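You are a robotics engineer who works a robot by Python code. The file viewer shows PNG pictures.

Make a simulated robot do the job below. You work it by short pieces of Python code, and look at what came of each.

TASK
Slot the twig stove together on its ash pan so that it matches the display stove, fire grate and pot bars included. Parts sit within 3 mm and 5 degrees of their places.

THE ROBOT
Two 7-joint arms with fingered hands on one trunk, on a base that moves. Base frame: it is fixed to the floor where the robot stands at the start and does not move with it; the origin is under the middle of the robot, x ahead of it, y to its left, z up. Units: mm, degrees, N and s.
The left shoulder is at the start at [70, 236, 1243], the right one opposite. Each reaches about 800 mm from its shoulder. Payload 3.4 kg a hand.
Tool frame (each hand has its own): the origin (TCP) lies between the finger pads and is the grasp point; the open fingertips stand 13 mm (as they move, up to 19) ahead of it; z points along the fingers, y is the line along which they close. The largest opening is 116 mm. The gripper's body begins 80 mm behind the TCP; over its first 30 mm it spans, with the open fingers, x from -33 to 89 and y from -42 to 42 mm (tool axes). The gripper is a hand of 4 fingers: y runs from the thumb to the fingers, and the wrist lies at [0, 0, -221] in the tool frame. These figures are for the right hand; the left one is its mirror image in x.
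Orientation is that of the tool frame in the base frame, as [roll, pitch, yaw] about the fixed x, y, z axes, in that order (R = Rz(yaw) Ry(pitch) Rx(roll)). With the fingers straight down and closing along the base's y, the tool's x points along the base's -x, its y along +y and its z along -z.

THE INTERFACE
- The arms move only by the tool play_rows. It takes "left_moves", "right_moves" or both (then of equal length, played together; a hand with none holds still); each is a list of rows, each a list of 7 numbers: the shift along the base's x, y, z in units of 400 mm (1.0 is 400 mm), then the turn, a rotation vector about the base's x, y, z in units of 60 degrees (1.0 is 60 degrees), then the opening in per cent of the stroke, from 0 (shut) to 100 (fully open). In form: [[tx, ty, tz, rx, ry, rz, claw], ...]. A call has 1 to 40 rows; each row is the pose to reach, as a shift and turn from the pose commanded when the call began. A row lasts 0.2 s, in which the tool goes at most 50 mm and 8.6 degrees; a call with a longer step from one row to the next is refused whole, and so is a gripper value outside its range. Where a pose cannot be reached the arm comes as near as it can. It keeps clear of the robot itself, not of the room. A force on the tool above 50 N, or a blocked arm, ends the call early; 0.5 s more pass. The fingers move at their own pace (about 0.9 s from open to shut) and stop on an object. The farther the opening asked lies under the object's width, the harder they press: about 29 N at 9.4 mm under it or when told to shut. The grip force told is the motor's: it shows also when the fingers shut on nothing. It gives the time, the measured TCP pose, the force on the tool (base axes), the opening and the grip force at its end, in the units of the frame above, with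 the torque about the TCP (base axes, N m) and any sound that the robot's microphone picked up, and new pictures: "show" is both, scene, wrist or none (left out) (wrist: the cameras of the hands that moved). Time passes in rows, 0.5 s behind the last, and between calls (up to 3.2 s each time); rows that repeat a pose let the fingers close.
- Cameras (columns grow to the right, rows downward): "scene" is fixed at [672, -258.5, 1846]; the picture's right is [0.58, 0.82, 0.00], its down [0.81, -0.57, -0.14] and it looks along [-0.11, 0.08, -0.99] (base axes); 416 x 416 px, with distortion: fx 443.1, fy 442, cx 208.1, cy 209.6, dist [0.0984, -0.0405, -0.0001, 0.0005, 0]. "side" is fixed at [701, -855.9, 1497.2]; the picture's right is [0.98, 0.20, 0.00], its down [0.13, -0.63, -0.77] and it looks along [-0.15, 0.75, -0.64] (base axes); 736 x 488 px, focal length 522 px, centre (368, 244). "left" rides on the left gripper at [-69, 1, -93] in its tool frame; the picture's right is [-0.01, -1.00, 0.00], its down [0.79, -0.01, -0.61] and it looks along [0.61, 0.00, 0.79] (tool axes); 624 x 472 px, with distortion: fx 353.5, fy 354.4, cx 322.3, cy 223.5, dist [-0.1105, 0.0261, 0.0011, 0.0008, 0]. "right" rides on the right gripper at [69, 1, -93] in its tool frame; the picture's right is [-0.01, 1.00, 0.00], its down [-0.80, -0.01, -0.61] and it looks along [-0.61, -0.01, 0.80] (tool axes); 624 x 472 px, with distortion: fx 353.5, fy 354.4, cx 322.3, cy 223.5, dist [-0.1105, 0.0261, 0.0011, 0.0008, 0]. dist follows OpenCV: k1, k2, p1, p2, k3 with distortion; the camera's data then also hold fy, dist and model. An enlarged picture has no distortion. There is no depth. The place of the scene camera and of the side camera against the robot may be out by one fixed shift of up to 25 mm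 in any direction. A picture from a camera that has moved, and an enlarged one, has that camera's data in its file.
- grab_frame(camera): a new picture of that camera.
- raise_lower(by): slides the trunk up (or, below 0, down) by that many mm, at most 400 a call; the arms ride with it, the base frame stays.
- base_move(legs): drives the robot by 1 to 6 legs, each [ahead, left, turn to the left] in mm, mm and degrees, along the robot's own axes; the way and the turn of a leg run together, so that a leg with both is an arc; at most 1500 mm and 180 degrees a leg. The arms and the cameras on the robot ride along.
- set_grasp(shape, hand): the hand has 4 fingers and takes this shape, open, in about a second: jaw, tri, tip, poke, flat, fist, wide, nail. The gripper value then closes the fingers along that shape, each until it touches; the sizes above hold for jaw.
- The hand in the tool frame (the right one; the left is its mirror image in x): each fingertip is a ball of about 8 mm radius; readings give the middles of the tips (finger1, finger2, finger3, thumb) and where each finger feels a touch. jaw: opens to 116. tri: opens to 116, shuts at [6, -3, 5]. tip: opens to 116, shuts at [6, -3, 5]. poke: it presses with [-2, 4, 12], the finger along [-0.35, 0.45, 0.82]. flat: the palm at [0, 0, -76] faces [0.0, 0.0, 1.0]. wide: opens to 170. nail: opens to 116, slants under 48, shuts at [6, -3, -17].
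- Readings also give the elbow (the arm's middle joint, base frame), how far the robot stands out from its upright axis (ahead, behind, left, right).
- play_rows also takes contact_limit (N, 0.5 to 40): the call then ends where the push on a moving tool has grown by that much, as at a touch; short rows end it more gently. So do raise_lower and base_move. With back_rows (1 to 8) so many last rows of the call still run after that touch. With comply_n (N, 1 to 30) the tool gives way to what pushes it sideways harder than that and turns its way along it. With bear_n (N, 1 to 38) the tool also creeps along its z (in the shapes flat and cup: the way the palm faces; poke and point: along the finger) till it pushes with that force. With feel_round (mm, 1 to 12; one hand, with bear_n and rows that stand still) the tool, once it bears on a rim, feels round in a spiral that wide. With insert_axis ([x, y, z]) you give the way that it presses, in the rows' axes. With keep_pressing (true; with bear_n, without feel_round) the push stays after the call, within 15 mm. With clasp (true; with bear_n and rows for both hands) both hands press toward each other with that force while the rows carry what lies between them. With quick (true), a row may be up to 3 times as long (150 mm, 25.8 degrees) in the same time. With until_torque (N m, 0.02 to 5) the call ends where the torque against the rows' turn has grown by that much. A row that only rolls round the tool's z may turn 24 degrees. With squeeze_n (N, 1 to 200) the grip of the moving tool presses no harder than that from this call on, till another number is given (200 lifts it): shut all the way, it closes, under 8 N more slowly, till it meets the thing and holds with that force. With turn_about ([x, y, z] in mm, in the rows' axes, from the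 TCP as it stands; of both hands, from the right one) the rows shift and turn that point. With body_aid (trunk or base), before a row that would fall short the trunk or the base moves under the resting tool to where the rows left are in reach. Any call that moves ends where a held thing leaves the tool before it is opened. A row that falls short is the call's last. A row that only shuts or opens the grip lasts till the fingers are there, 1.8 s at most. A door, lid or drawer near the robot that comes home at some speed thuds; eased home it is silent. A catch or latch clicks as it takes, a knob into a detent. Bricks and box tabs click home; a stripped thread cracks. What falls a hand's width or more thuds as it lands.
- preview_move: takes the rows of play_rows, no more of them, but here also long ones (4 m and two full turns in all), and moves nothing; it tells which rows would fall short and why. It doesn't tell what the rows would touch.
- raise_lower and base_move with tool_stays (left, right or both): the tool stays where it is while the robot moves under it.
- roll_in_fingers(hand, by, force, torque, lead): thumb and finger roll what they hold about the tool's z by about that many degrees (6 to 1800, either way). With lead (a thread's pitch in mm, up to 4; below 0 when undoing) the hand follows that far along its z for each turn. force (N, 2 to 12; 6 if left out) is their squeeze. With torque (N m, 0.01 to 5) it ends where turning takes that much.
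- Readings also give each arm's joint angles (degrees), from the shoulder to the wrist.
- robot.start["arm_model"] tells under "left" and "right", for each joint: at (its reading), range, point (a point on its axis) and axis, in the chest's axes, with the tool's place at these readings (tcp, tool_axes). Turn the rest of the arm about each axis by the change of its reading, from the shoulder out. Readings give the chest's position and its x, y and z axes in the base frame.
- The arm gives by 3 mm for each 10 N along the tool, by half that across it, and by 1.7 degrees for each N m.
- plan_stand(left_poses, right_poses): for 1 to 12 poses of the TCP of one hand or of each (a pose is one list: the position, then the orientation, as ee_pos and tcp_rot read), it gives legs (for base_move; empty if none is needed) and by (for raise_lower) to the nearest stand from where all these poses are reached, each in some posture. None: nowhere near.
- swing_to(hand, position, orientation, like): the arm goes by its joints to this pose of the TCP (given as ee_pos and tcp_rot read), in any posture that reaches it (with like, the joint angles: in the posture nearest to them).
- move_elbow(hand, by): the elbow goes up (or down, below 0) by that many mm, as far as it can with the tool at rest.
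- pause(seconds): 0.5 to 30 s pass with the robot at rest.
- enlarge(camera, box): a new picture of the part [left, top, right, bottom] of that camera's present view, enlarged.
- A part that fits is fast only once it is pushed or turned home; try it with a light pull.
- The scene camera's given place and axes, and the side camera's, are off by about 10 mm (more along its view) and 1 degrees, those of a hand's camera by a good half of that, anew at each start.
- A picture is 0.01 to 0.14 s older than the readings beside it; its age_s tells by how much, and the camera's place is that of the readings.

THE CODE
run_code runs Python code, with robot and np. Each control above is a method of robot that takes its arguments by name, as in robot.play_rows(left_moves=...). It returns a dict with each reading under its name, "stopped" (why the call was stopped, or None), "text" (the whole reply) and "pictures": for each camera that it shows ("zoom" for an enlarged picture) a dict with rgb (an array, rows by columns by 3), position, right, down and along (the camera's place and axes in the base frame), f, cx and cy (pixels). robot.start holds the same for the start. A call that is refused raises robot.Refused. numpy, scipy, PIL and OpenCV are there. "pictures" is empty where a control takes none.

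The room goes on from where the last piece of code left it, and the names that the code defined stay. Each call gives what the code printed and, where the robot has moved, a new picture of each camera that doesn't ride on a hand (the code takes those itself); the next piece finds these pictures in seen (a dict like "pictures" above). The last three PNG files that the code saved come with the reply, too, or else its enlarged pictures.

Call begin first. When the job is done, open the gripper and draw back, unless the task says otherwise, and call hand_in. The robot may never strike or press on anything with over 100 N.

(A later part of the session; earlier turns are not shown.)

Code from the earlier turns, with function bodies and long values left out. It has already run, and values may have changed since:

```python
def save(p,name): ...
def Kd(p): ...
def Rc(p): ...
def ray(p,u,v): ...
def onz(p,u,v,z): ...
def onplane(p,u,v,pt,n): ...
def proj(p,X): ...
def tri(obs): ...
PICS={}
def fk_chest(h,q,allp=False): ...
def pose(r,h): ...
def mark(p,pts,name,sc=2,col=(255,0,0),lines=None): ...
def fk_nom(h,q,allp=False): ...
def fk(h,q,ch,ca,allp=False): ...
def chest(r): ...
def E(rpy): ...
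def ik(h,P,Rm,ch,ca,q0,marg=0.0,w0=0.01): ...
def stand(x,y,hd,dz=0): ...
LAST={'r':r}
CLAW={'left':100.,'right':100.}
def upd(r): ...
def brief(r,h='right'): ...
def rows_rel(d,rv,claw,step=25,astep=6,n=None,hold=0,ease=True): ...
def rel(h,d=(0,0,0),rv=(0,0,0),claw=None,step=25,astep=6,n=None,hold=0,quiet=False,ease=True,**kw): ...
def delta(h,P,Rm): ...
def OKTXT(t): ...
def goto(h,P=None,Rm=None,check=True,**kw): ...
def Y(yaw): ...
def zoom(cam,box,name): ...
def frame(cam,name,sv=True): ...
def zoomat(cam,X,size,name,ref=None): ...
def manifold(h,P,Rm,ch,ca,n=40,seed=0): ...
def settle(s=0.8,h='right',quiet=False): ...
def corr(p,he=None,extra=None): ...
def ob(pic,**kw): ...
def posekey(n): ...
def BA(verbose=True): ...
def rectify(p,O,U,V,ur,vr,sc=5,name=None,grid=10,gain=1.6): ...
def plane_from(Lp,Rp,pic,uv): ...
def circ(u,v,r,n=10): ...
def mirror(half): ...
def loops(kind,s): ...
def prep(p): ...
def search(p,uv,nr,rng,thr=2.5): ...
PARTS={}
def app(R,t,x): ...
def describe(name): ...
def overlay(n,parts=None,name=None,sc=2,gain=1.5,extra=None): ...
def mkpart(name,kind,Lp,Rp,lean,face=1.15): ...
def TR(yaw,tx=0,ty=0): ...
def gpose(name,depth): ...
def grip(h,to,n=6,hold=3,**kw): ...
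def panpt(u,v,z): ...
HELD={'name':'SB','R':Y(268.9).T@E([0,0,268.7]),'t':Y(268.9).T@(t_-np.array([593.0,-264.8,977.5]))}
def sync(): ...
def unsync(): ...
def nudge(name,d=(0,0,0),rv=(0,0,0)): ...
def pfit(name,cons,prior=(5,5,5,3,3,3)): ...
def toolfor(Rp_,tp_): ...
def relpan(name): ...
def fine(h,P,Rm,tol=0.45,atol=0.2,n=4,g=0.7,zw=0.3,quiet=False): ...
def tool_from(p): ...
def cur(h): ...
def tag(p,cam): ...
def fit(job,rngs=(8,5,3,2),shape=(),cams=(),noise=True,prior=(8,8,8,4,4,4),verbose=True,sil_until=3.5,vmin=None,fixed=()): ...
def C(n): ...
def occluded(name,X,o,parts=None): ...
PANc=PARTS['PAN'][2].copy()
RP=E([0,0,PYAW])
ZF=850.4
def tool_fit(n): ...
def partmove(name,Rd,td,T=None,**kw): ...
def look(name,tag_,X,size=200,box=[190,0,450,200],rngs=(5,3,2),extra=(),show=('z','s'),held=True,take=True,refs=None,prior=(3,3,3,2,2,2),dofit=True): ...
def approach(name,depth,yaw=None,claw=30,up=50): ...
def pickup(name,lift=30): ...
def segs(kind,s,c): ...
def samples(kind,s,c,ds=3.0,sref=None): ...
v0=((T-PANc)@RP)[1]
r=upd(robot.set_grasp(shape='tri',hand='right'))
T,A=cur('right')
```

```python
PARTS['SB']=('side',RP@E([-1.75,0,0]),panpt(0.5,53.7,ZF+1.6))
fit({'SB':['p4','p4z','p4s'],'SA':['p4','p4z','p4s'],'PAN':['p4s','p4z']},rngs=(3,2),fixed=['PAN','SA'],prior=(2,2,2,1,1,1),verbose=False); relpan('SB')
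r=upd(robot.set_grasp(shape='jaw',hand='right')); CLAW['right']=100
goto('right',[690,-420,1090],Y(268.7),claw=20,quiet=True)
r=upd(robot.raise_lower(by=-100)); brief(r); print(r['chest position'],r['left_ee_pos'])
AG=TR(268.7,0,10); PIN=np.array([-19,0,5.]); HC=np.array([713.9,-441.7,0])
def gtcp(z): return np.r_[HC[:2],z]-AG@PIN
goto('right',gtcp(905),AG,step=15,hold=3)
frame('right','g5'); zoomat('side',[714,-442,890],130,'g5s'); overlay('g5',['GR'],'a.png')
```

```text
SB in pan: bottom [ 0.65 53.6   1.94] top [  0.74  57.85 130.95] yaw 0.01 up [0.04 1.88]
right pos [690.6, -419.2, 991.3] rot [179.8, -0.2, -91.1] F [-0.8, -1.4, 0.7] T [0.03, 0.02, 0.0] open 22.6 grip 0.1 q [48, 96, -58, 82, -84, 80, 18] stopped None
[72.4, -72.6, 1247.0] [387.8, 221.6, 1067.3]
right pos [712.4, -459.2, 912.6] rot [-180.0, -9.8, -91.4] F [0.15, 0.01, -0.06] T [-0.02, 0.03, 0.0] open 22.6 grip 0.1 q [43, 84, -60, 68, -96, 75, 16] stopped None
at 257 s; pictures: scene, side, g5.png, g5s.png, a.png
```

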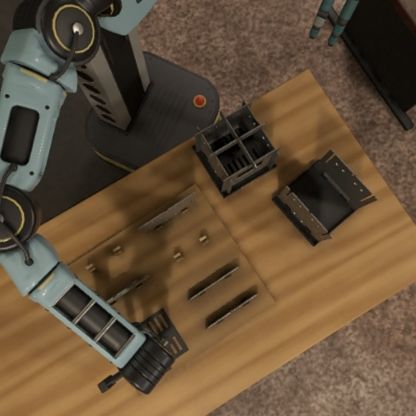

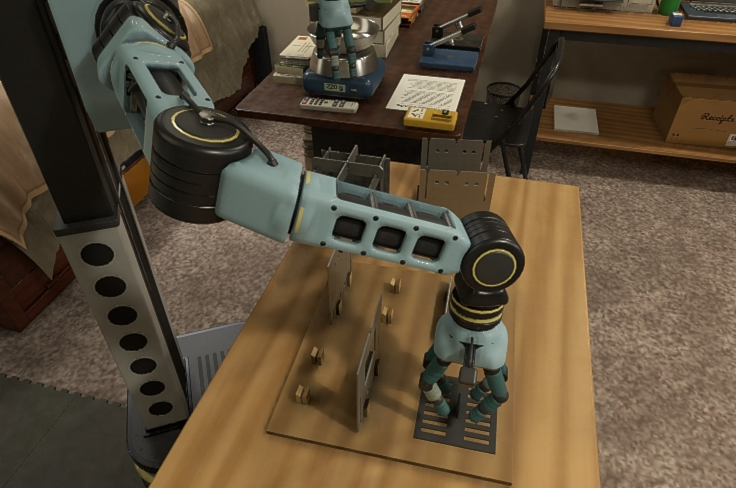

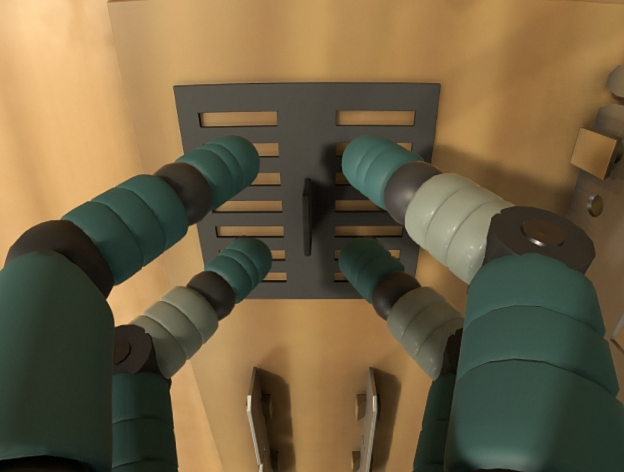

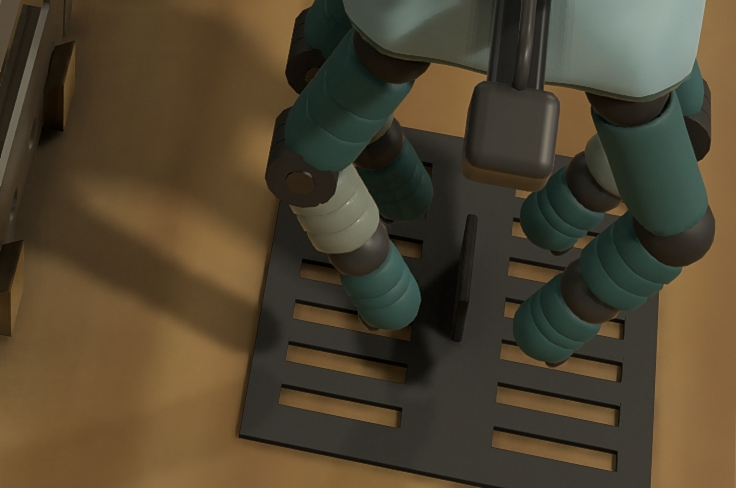

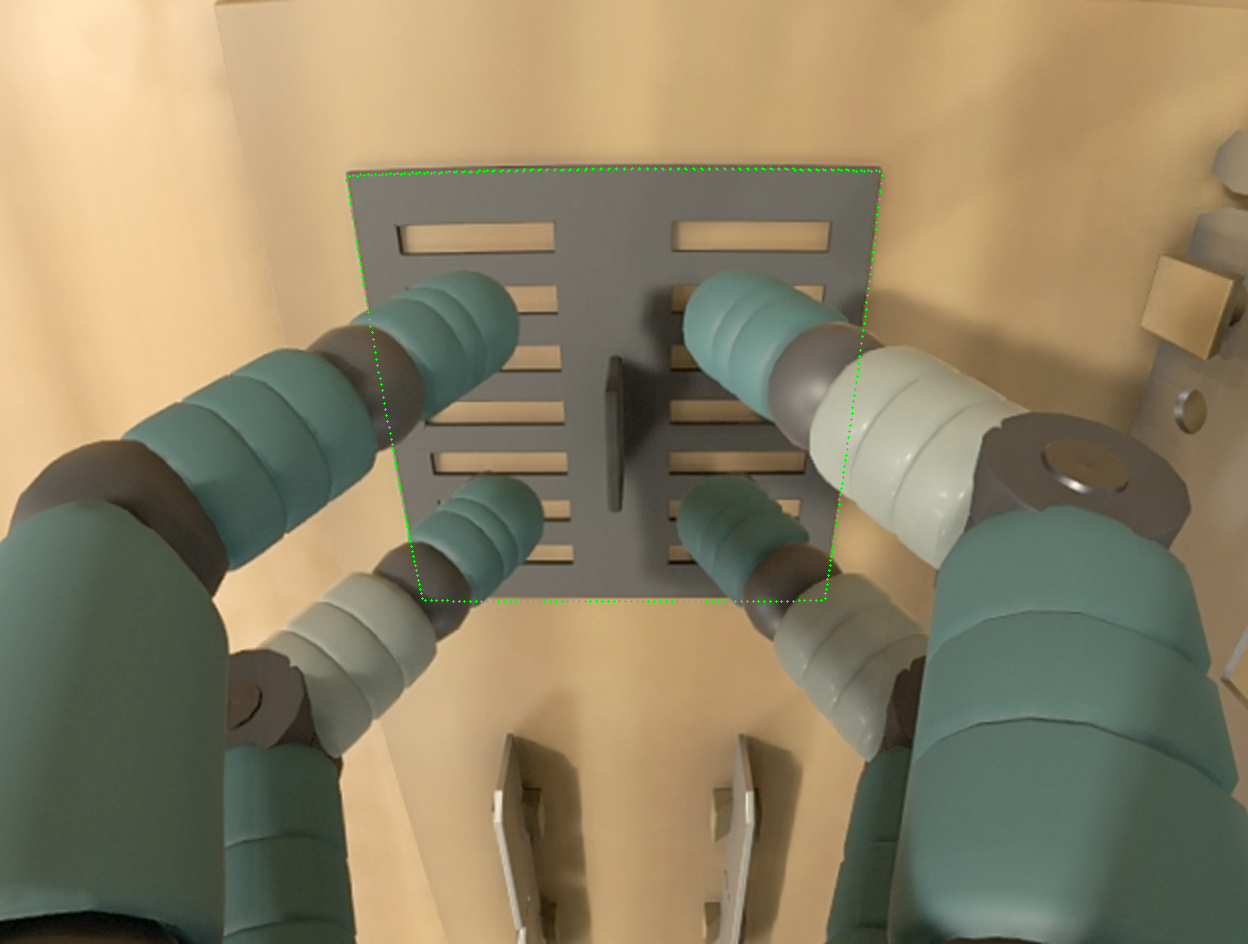

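```python
HC=np.array([713.8,-442.2,0])
goto('right',gtcp(886),AG,step=6,hold=2,claw=13,quiet=True)
goto('right',gtcp(874),AG,step=3,hold=2,contact_limit=2)
r=rel('right',[0,0,-9],step=1,hold=2,contact_limit=2)
T,A=cur('right'); print('pinch at',T+A@PIN)
frame('right','g6'); zoomat('side',[714,-442,880],110,'g6s')
```

```text
right pos [713.2, -459.3, 883.1] rot [179.8, -10.1, -91.5] F [0.02, -0.36, 0.86] T [-0.02, -0.01, 0.0] open 15.0 grip 0.0 q [41, 81, -60, 65, -97, 71, 16] stopped None
right pos [712.5, -459.6, 880.1] rot [179.8, -10.1, -91.5] F [-0.7, -0.7, 0.0] T [0.0, 0.0, 0.02] open 13.6 grip 0.0 q [41, 81, -61, 65, -97, 71, 16] stopped stopped in row 8 (right hand): the force on the tool changed by as much as was asked; the commanded pose now lies on the row's line, as far along as the tool got
   > right_touch: [-, -, [-22.7, -16.3, 14.2], -]
pinch at [ 712.01 -442.45  870.71]
at 262 s; pictures: scene, side, g6.png, g6s.png
```

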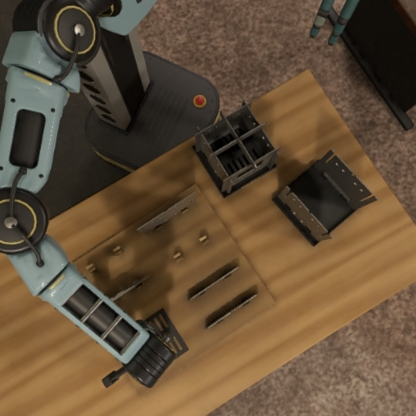

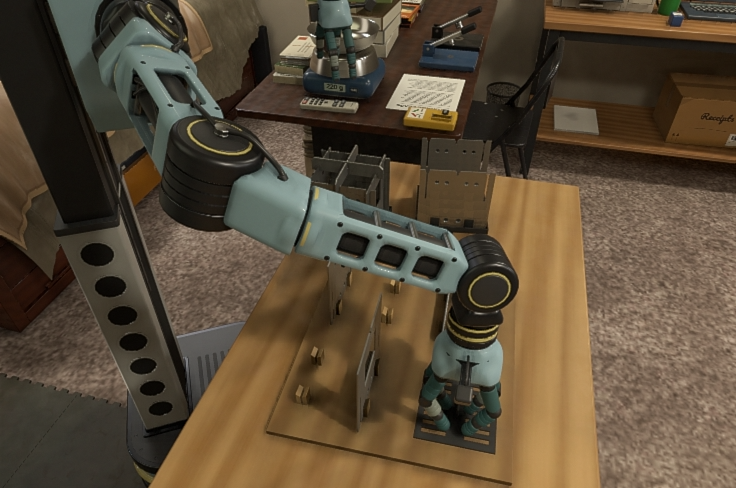

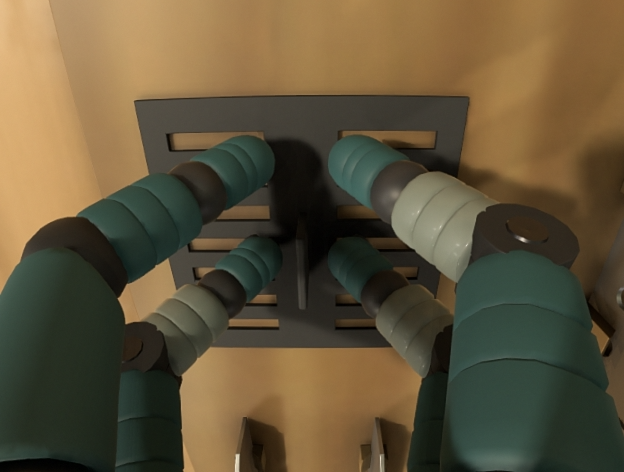

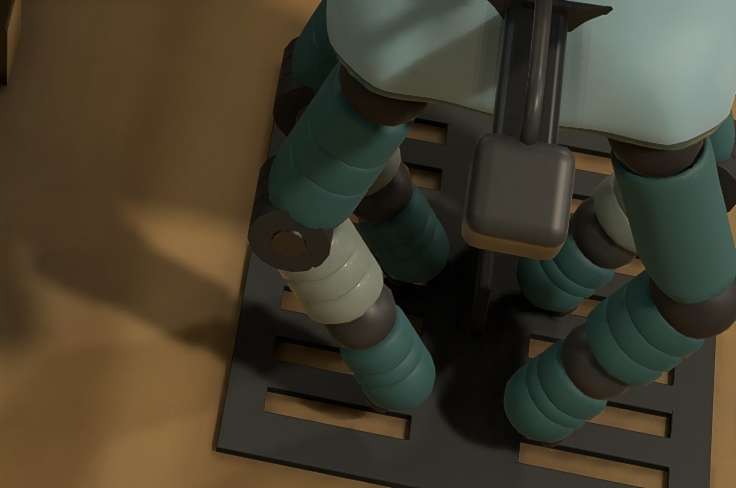

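```python
rel('right',[0.7,0,0.6],n=2,hold=1,quiet=True)
T,A=cur('right'); k,R_,t_=PARTS['GR']; t_=np.array([713.8,-442.2,858.6]); HELD.update(name='GR',R=A.T@R_,t=A.T@(t_-T))
grip('right',0,n=6,hold=3,squeeze_n=20)
r=rel('right',[0,0,25],step=3,hold=3)
frame('right','g7'); zoomat('side',[714,-442,895],130,'g7s')
```

```text
right pos [714.2, -458.4, 880.5] rot [179.8, -10.1, -91.5] F [-0.03, -0.14, -0.67] T [-0.01, -0.01, 0.0] open 5.1 grip 20.1 q [41, 81, -60, 64, -97, 71, 16] stopped None
   > right_touch: [-, [-18.7, 1.2, 3.6], [-19.4, -2.1, 3.0], -]
  tips [[19.0, 3.9, 2.1], [-18.4, 7.0, 2.6], [-19.1, -6.4, 2.7], [19.2, -5.9, 1.6]]
right pos [713.7, -458.7, 904.3] rot [179.8, -10.1, -91.5] F [-0.06, 0.22, -1.66] T [-0.01, 0.0, 0.0] open 5.1 grip 19.6 q [42, 83, -60, 68, -97, 74, 17] stopped None
   > right_touch: [-, [-18.6, 2.4, 2.7], [-18.9, -1.1, 2.9], -]
at 273 s; pictures: scene, side, g7.png, g7s.png
```

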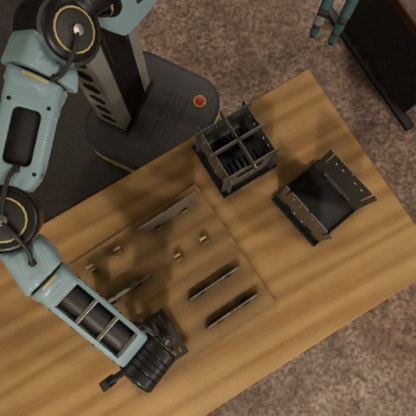

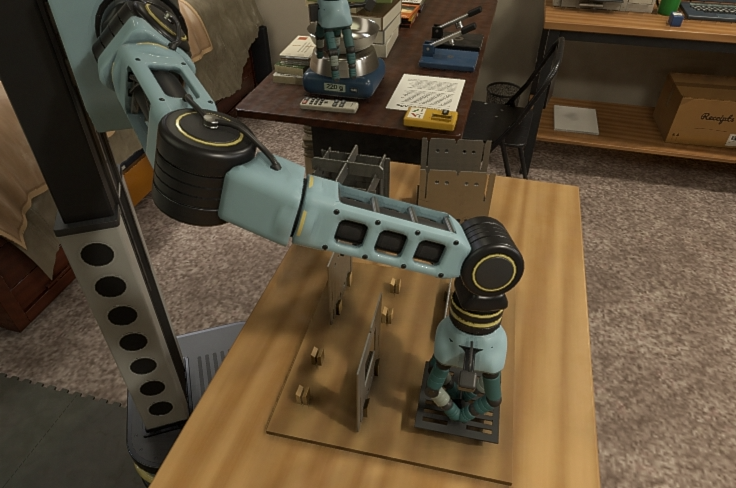

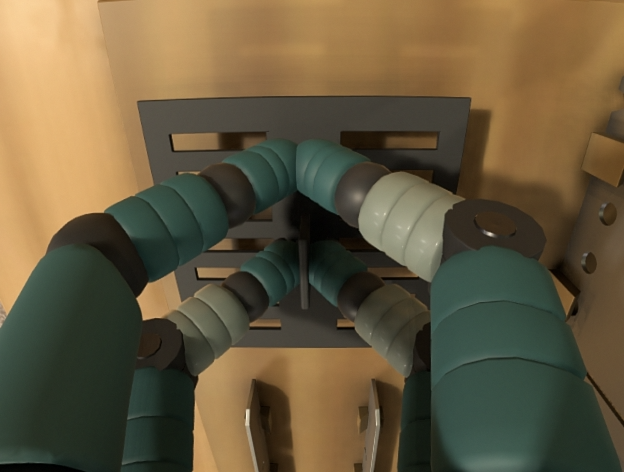

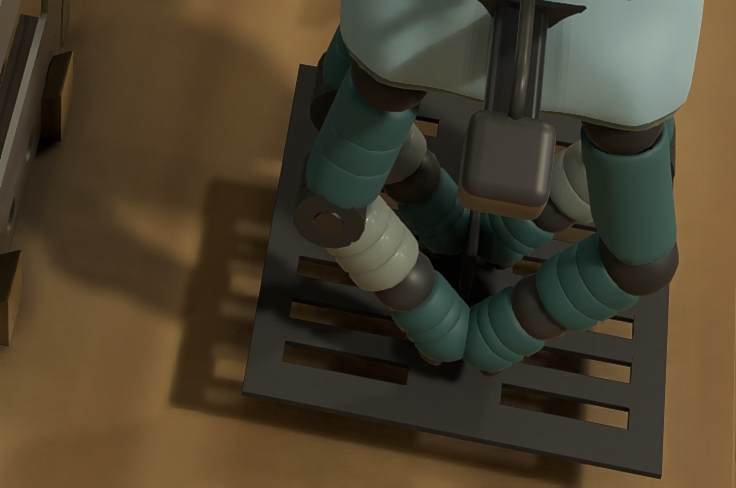

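```python
settle(4)
look('GR','h9',[714,-442,895],130,box=[120,80,490,360],rngs=(8,5,3,2),refs=[],show=('z',))
a=PICS['g7']['rgb'].astype(float); b=PICS['h9']['rgb'].astype(float)
print('edge rows',[np.abs(np.diff(x[85:110,280:330].mean((1,2)))).argmax()+85 for x in(a,b)],[np.abs(np.diff(x[335:360,270:340].mean((1,2)))).argmax()+335 for x in(a,b)])
```

```text
right pos [713.7, -458.7, 904.2] rot [179.8, -10.1, -91.5] F [-0.04, -0.04, -1.42] T [-0.01, 0.0, -0.01] open 5.1 grip 20.0 q [42, 83, -60, 68, -97, 74, 17] stopped None
   > right_touch: [-, [-19.1, 1.9, 3.5], [-18.4, -0.8, 3.2], -]
GR bottom [ 713.98 -440.68  881.7 ] top [ 713.98 -440.68  881.7 ] yaw -1.32 lean(to +n) -0.34 roll(u up) -0.02
     GR sd [0.19 0.23 0.37 0.14 0.2  0.09] [('h9', 121, 0.36), ('h9z', 122, 0.42), ('h9s', 140, 0.21)]
pose corr [ 0.51  1.19 -0.04  0.11 -0.05  0.  ]
in hand [-20.79  -0.14  19.66] [[-0.001, -0.984, 0.179], [-1.0, 0.002, 0.005], [-0.005, -0.179, -0.984]]
GR in pan: bottom [   1.43 -469.76   31.3 ] top [   1.43 -469.76   31.3 ] yaw -6.81 up [-0.02 -0.34]
edge rows [np.int64(95), np.int64(95)] [np.int64(347), np.int64(347)]
at 277 s; pictures: scene, side, h9z.png, h9s.png, oz.png
```

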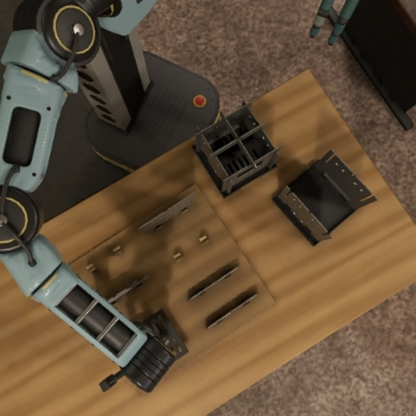

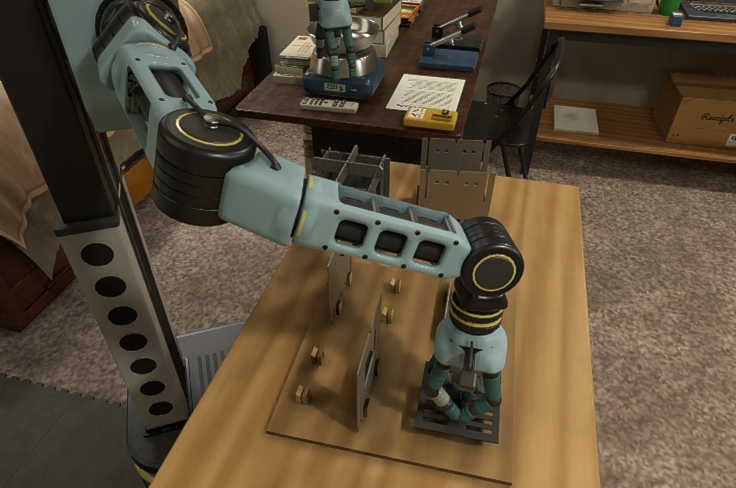

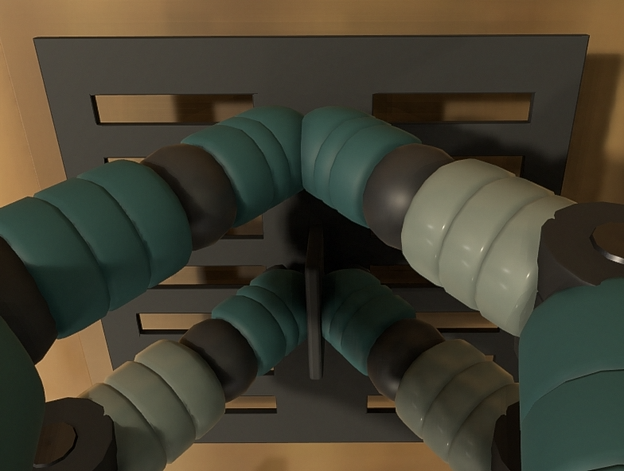

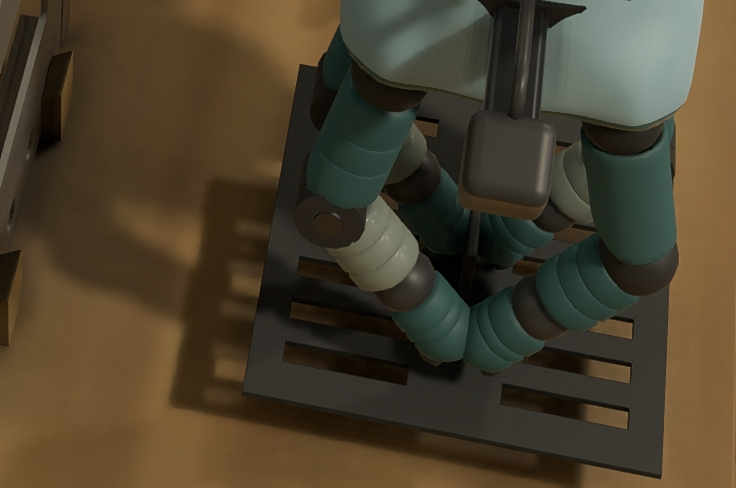

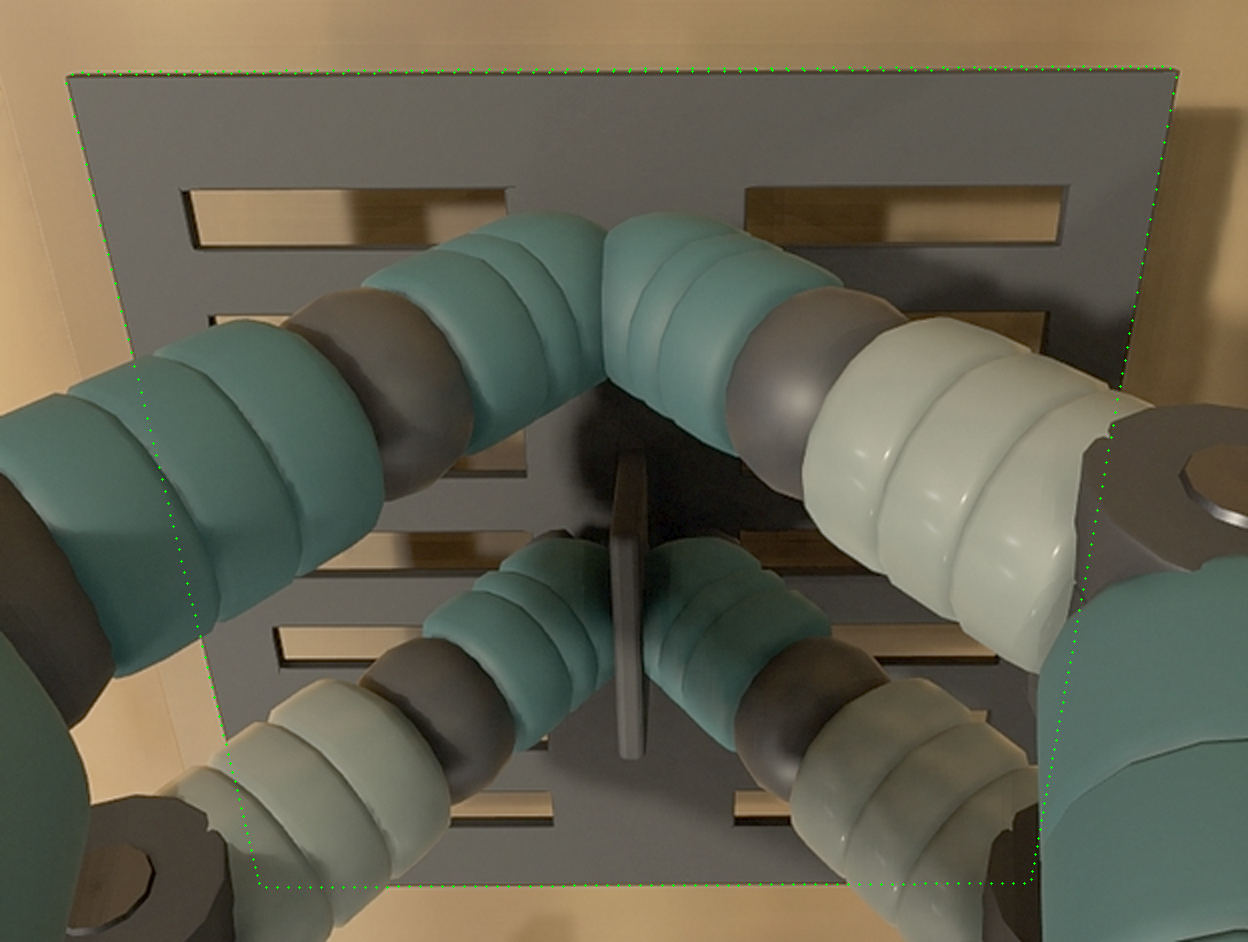

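```python
T,A=cur('right')
goto('right',[T[0],T[1],1035],None,step=15,quiet=True)
P_,A_=toolfor(RP,panpt(0.3,-0.8,1010))
goto('right',P_,A_,step=18,hold=2,quiet=True)
P_,A_=toolfor(RP,panpt(0.3,-0.8,992))
goto('right',P_,A_,step=5,hold=3)
look('GR','h10',panpt(0,0,975),170,box=[100,40,510,350],rngs=(6,4,2),refs=['SA','SB'],show=('','s'))
```

```text
right pos [669.2, 8.3, 1016.3] rot [179.5, -10.3, -84.4] F [0.19, 0.01, -1.15] T [0.0, 0.0, -0.01] open 5.1 grip 20.1 q [80, 31, -73, 70, -107, 106, 60] stopped None
   > right_touch: [-, [-19.2, 2.1, 2.8], [-19.4, -1.3, 3.2], -]
GR bottom [666.78  25.03 993.68] top [666.78  25.03 993.68] yaw 5.71 lean(to +n) 0.22 roll(u up) -0.20
     GR sd [0.15 0.1  0.11 0.09 0.15 0.07] [('h10', 121, 0.28), ('h10z', 121, 0.28), ('h10s', 169, 0.18)]
     SA sd [0.01 0.01 0.01 0.01 0.01 0.01] [('h10', 277, 0.31), ('h10z', 268, 0.25)]
     SB sd [0.01 0.01 0.01 0.01 0.01 0.01] [('h10', 80, 0.96), ('h10z', 62, 0.92)]
pose corr [ 1.12  0.23 -0.55 -0.18 -0.1  -0.16]
in hand [-20.96  -0.03  19.71] [[-0.001, -0.984, 0.178], [-1.0, 0.003, 0.008], [-0.008, -0.178, -0.984]]
GR in pan: bottom [ -1.    -1.67 143.28] top [ -1.    -1.67 143.28] yaw 0.22 up [0.2  0.22]
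at 289 s; pictures: scene, side, h10s.png, o.png, os.png
```

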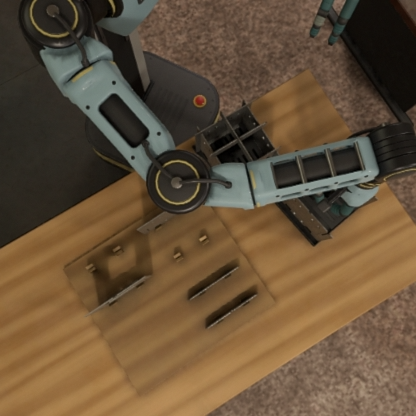

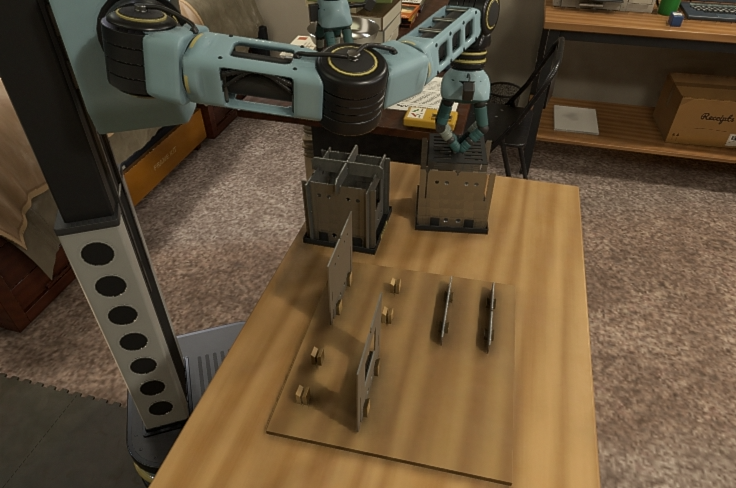

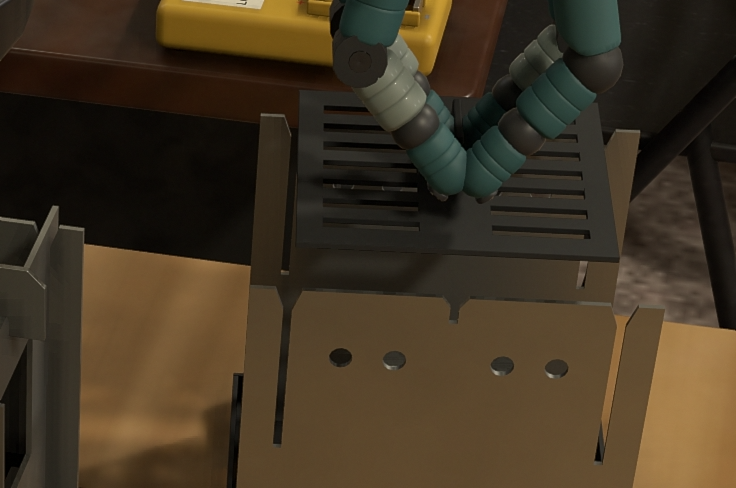

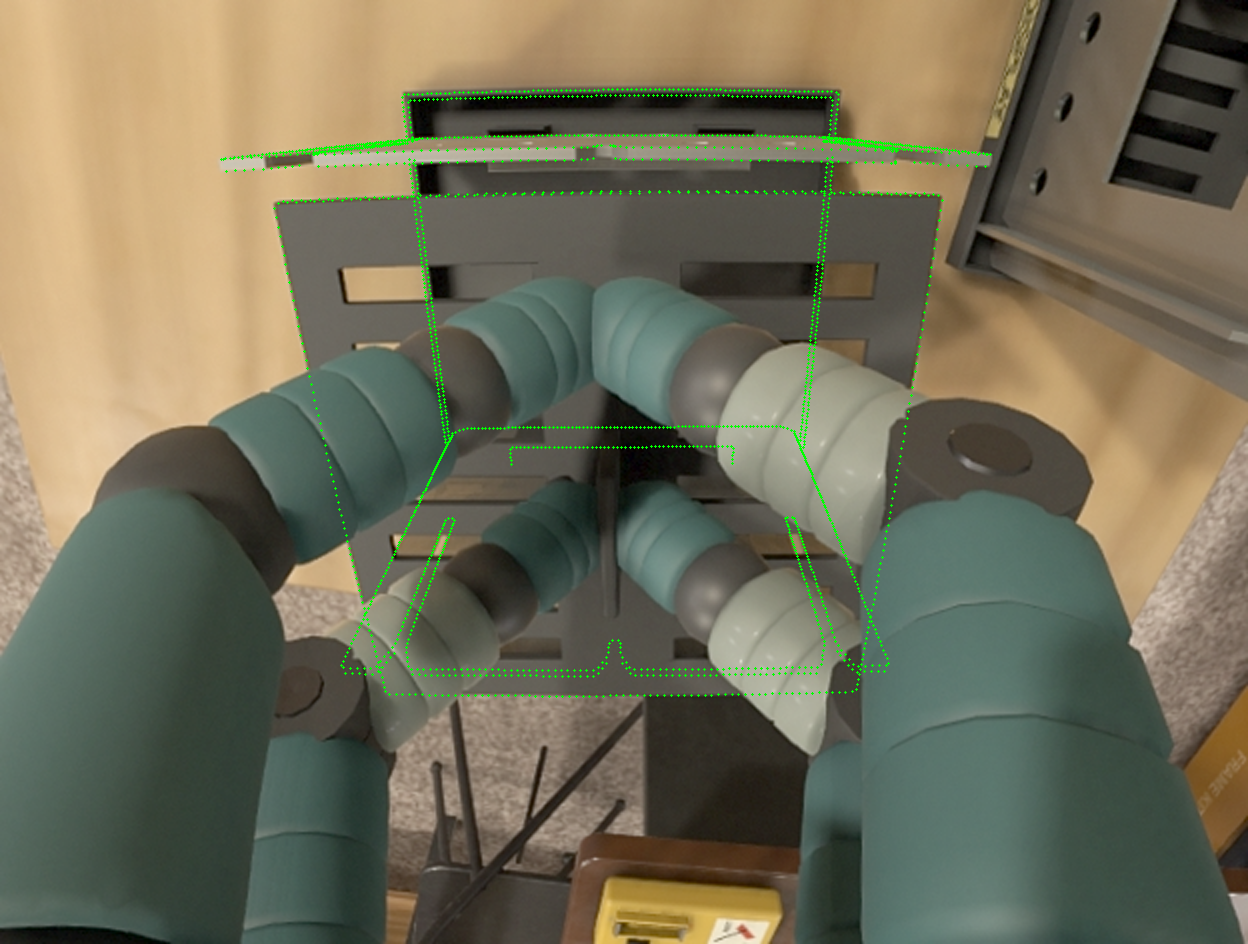

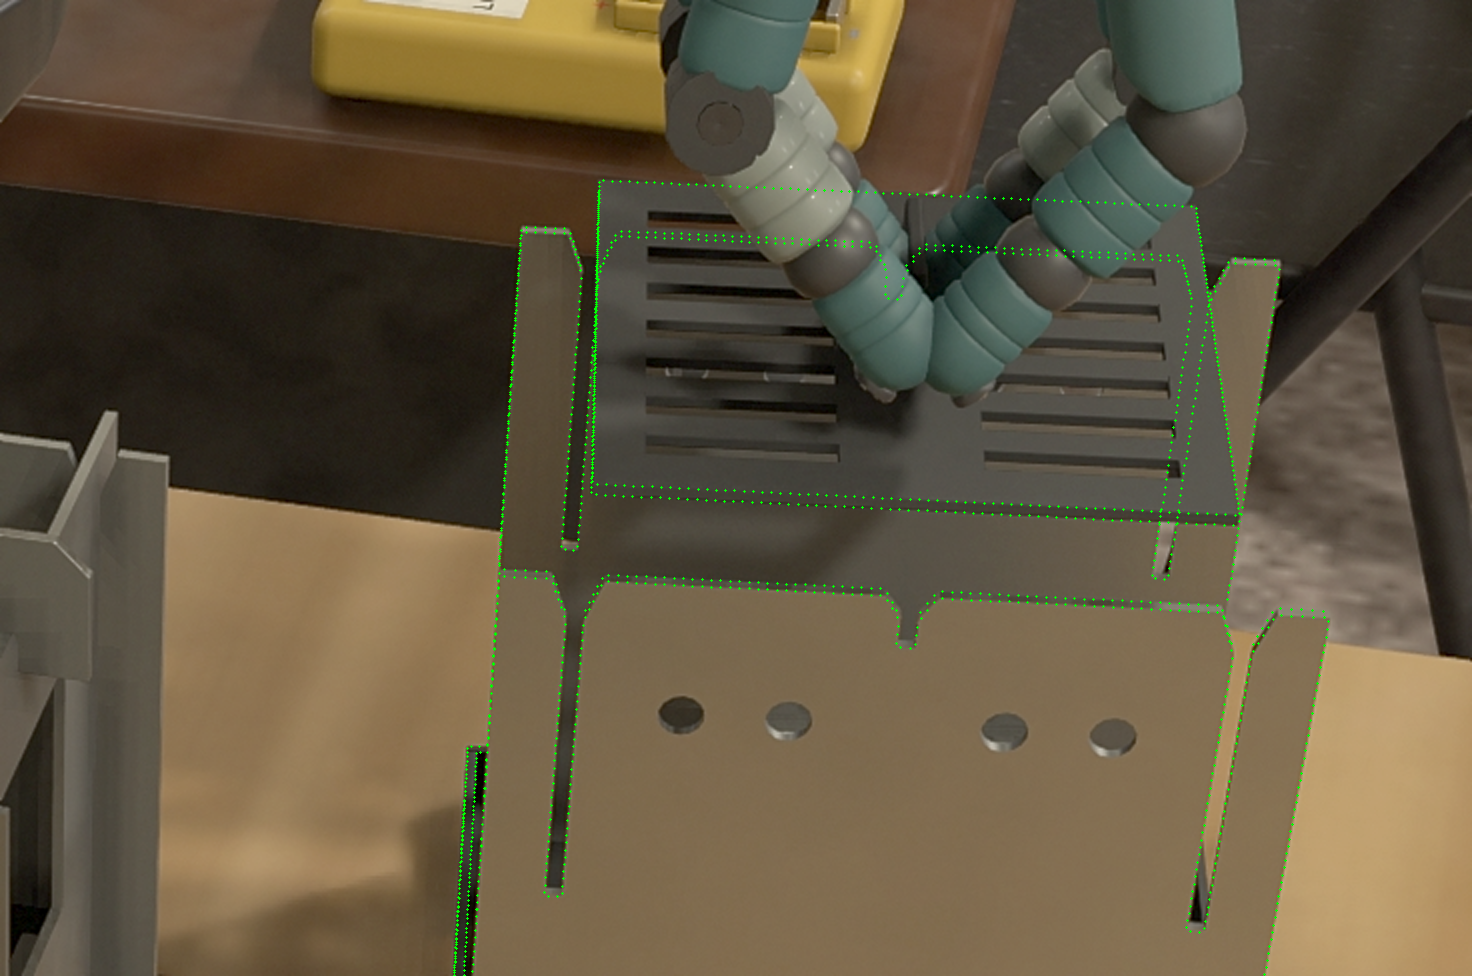

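```python
partmove('GR',RP,panpt(0.3,-0.9,ZF+125),step=3,contact_limit=2)
r=partmove('GR',RP,panpt(0.3,-0.9,ZF+75),step=4,contact_limit=2)
look('GR','h11',panpt(0,0,965),200,box=[100,40,510,350],rngs=(6,4,2),refs=['SA','SB'],show=('','s'),dofit=False)
```

```text
move [  1.09   0.79 -18.34] [ 0.24 -0.18 -0.22]
right pos [670.2, 9.0, 997.8] rot [179.8, -10.4, -84.6] F [-0.18, -0.54, -1.38] T [-0.01, -0.01, 0.0] open 5.1 grip 19.9 q [79, 31, -74, 70, -108, 104, 61] stopped None
   > right_touch: [-, [-18.7, 2.7, 3.4], [-19.2, -0.1, 2.8], -]
move [  0.   0. -50.] [0. 0. 0.]
right pos [669.8, 9.5, 949.0] rot [-179.8, -9.9, -85.0] F [0.26, -0.14, -1.29] T [-0.03, -0.01, -0.02] open 5.1 grip 20.2 q [74, 30, -76, 68, -110, 98, 61] stopped None
   > right_touch: [-, [-18.7, 1.6, 2.5], [-19.7, -1.0, 3.1], -]
GR in pan: bottom [ 0.35 -0.68 75.97] top [ 0.35 -0.68 75.97] yaw -0.26 up [-0.67 -0.35]
at 295 s; pictures: scene, side, h11s.png, o.png, os.png
```

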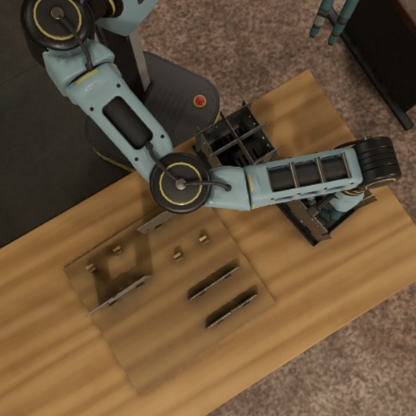

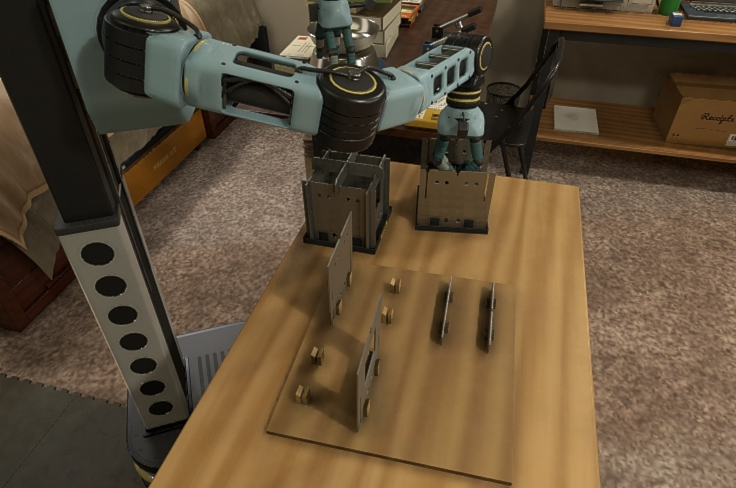

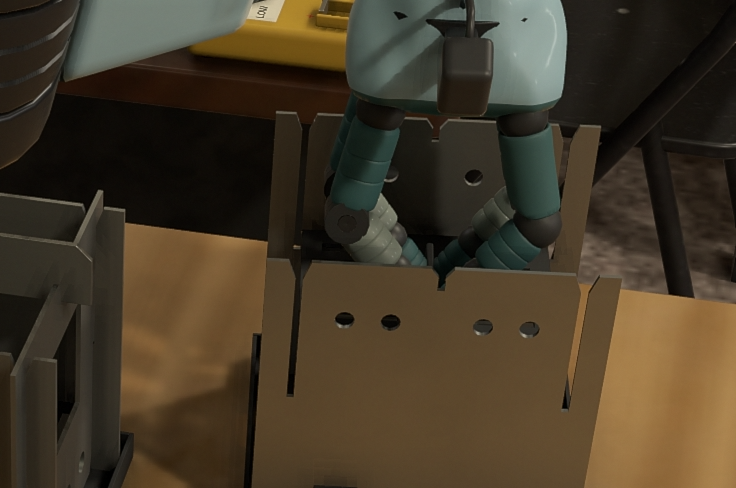

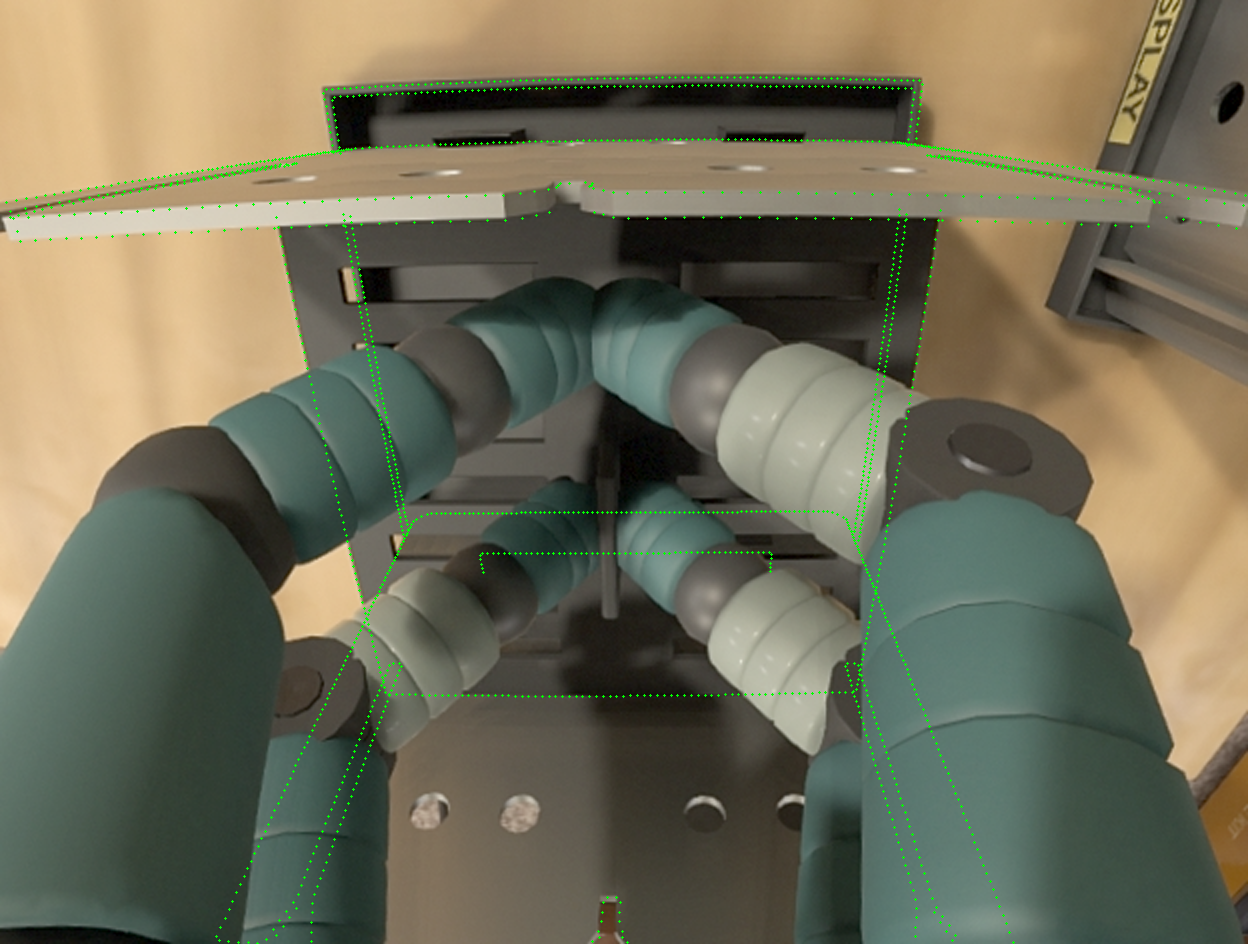

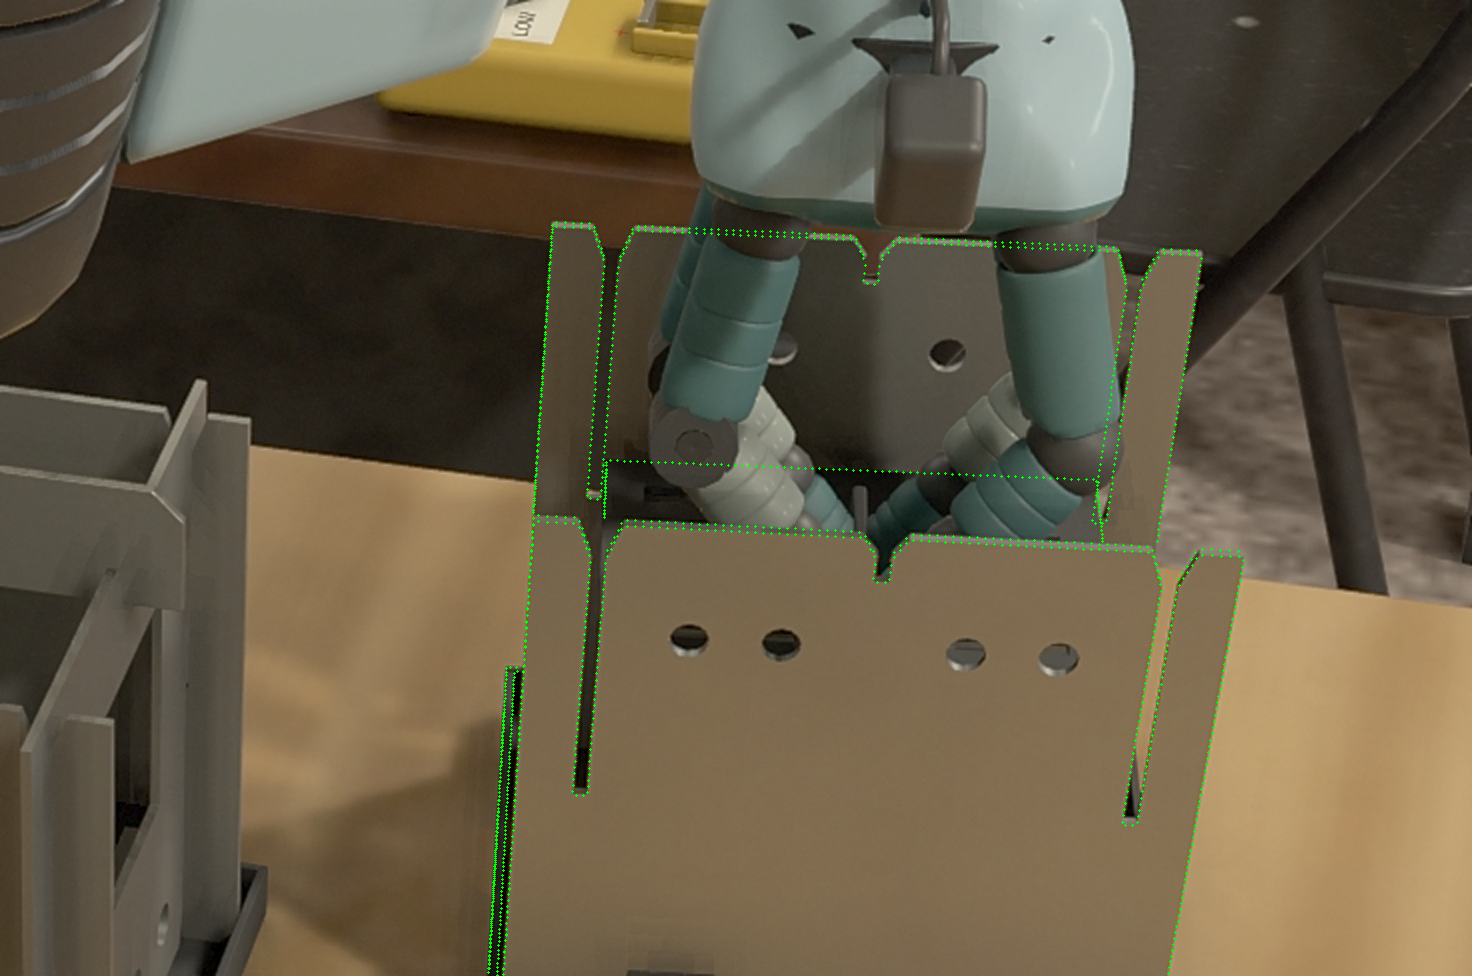

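```python
print(LAST['r']['right_elbow'])
r=rel('right',[0,0,-38],step=3,hold=2,contact_limit=2); print(r['right_elbow'])
look('GR','h12',panpt(0,0,955),200,box=[100,0,510,310],show=('','s'),dofit=False)
```

```text
[502.6, -246.4, 1181.3]
right pos [671.2, 9.0, 910.3] rot [-179.7, -10.2, -85.0] F [-0.3, 0.05, -1.43] T [-0.03, 0.0, 0.02] open 5.1 grip 19.9 q [72, 29, -78, 65, -111, 93, 60] stopped None
   > right_touch: [-, [-19.2, 2.0, 3.5], [-18.7, -1.1, 3.4], -]
[498.5, -239.9, 1165.2]
GR in pan: bottom [ 1.19  0.32 36.69] top [ 1.19  0.32 36.69] yaw -0.34 up [-0.73 -0.28]
at 299 s; pictures: scene, side, h12s.png, o.png, os.png
```

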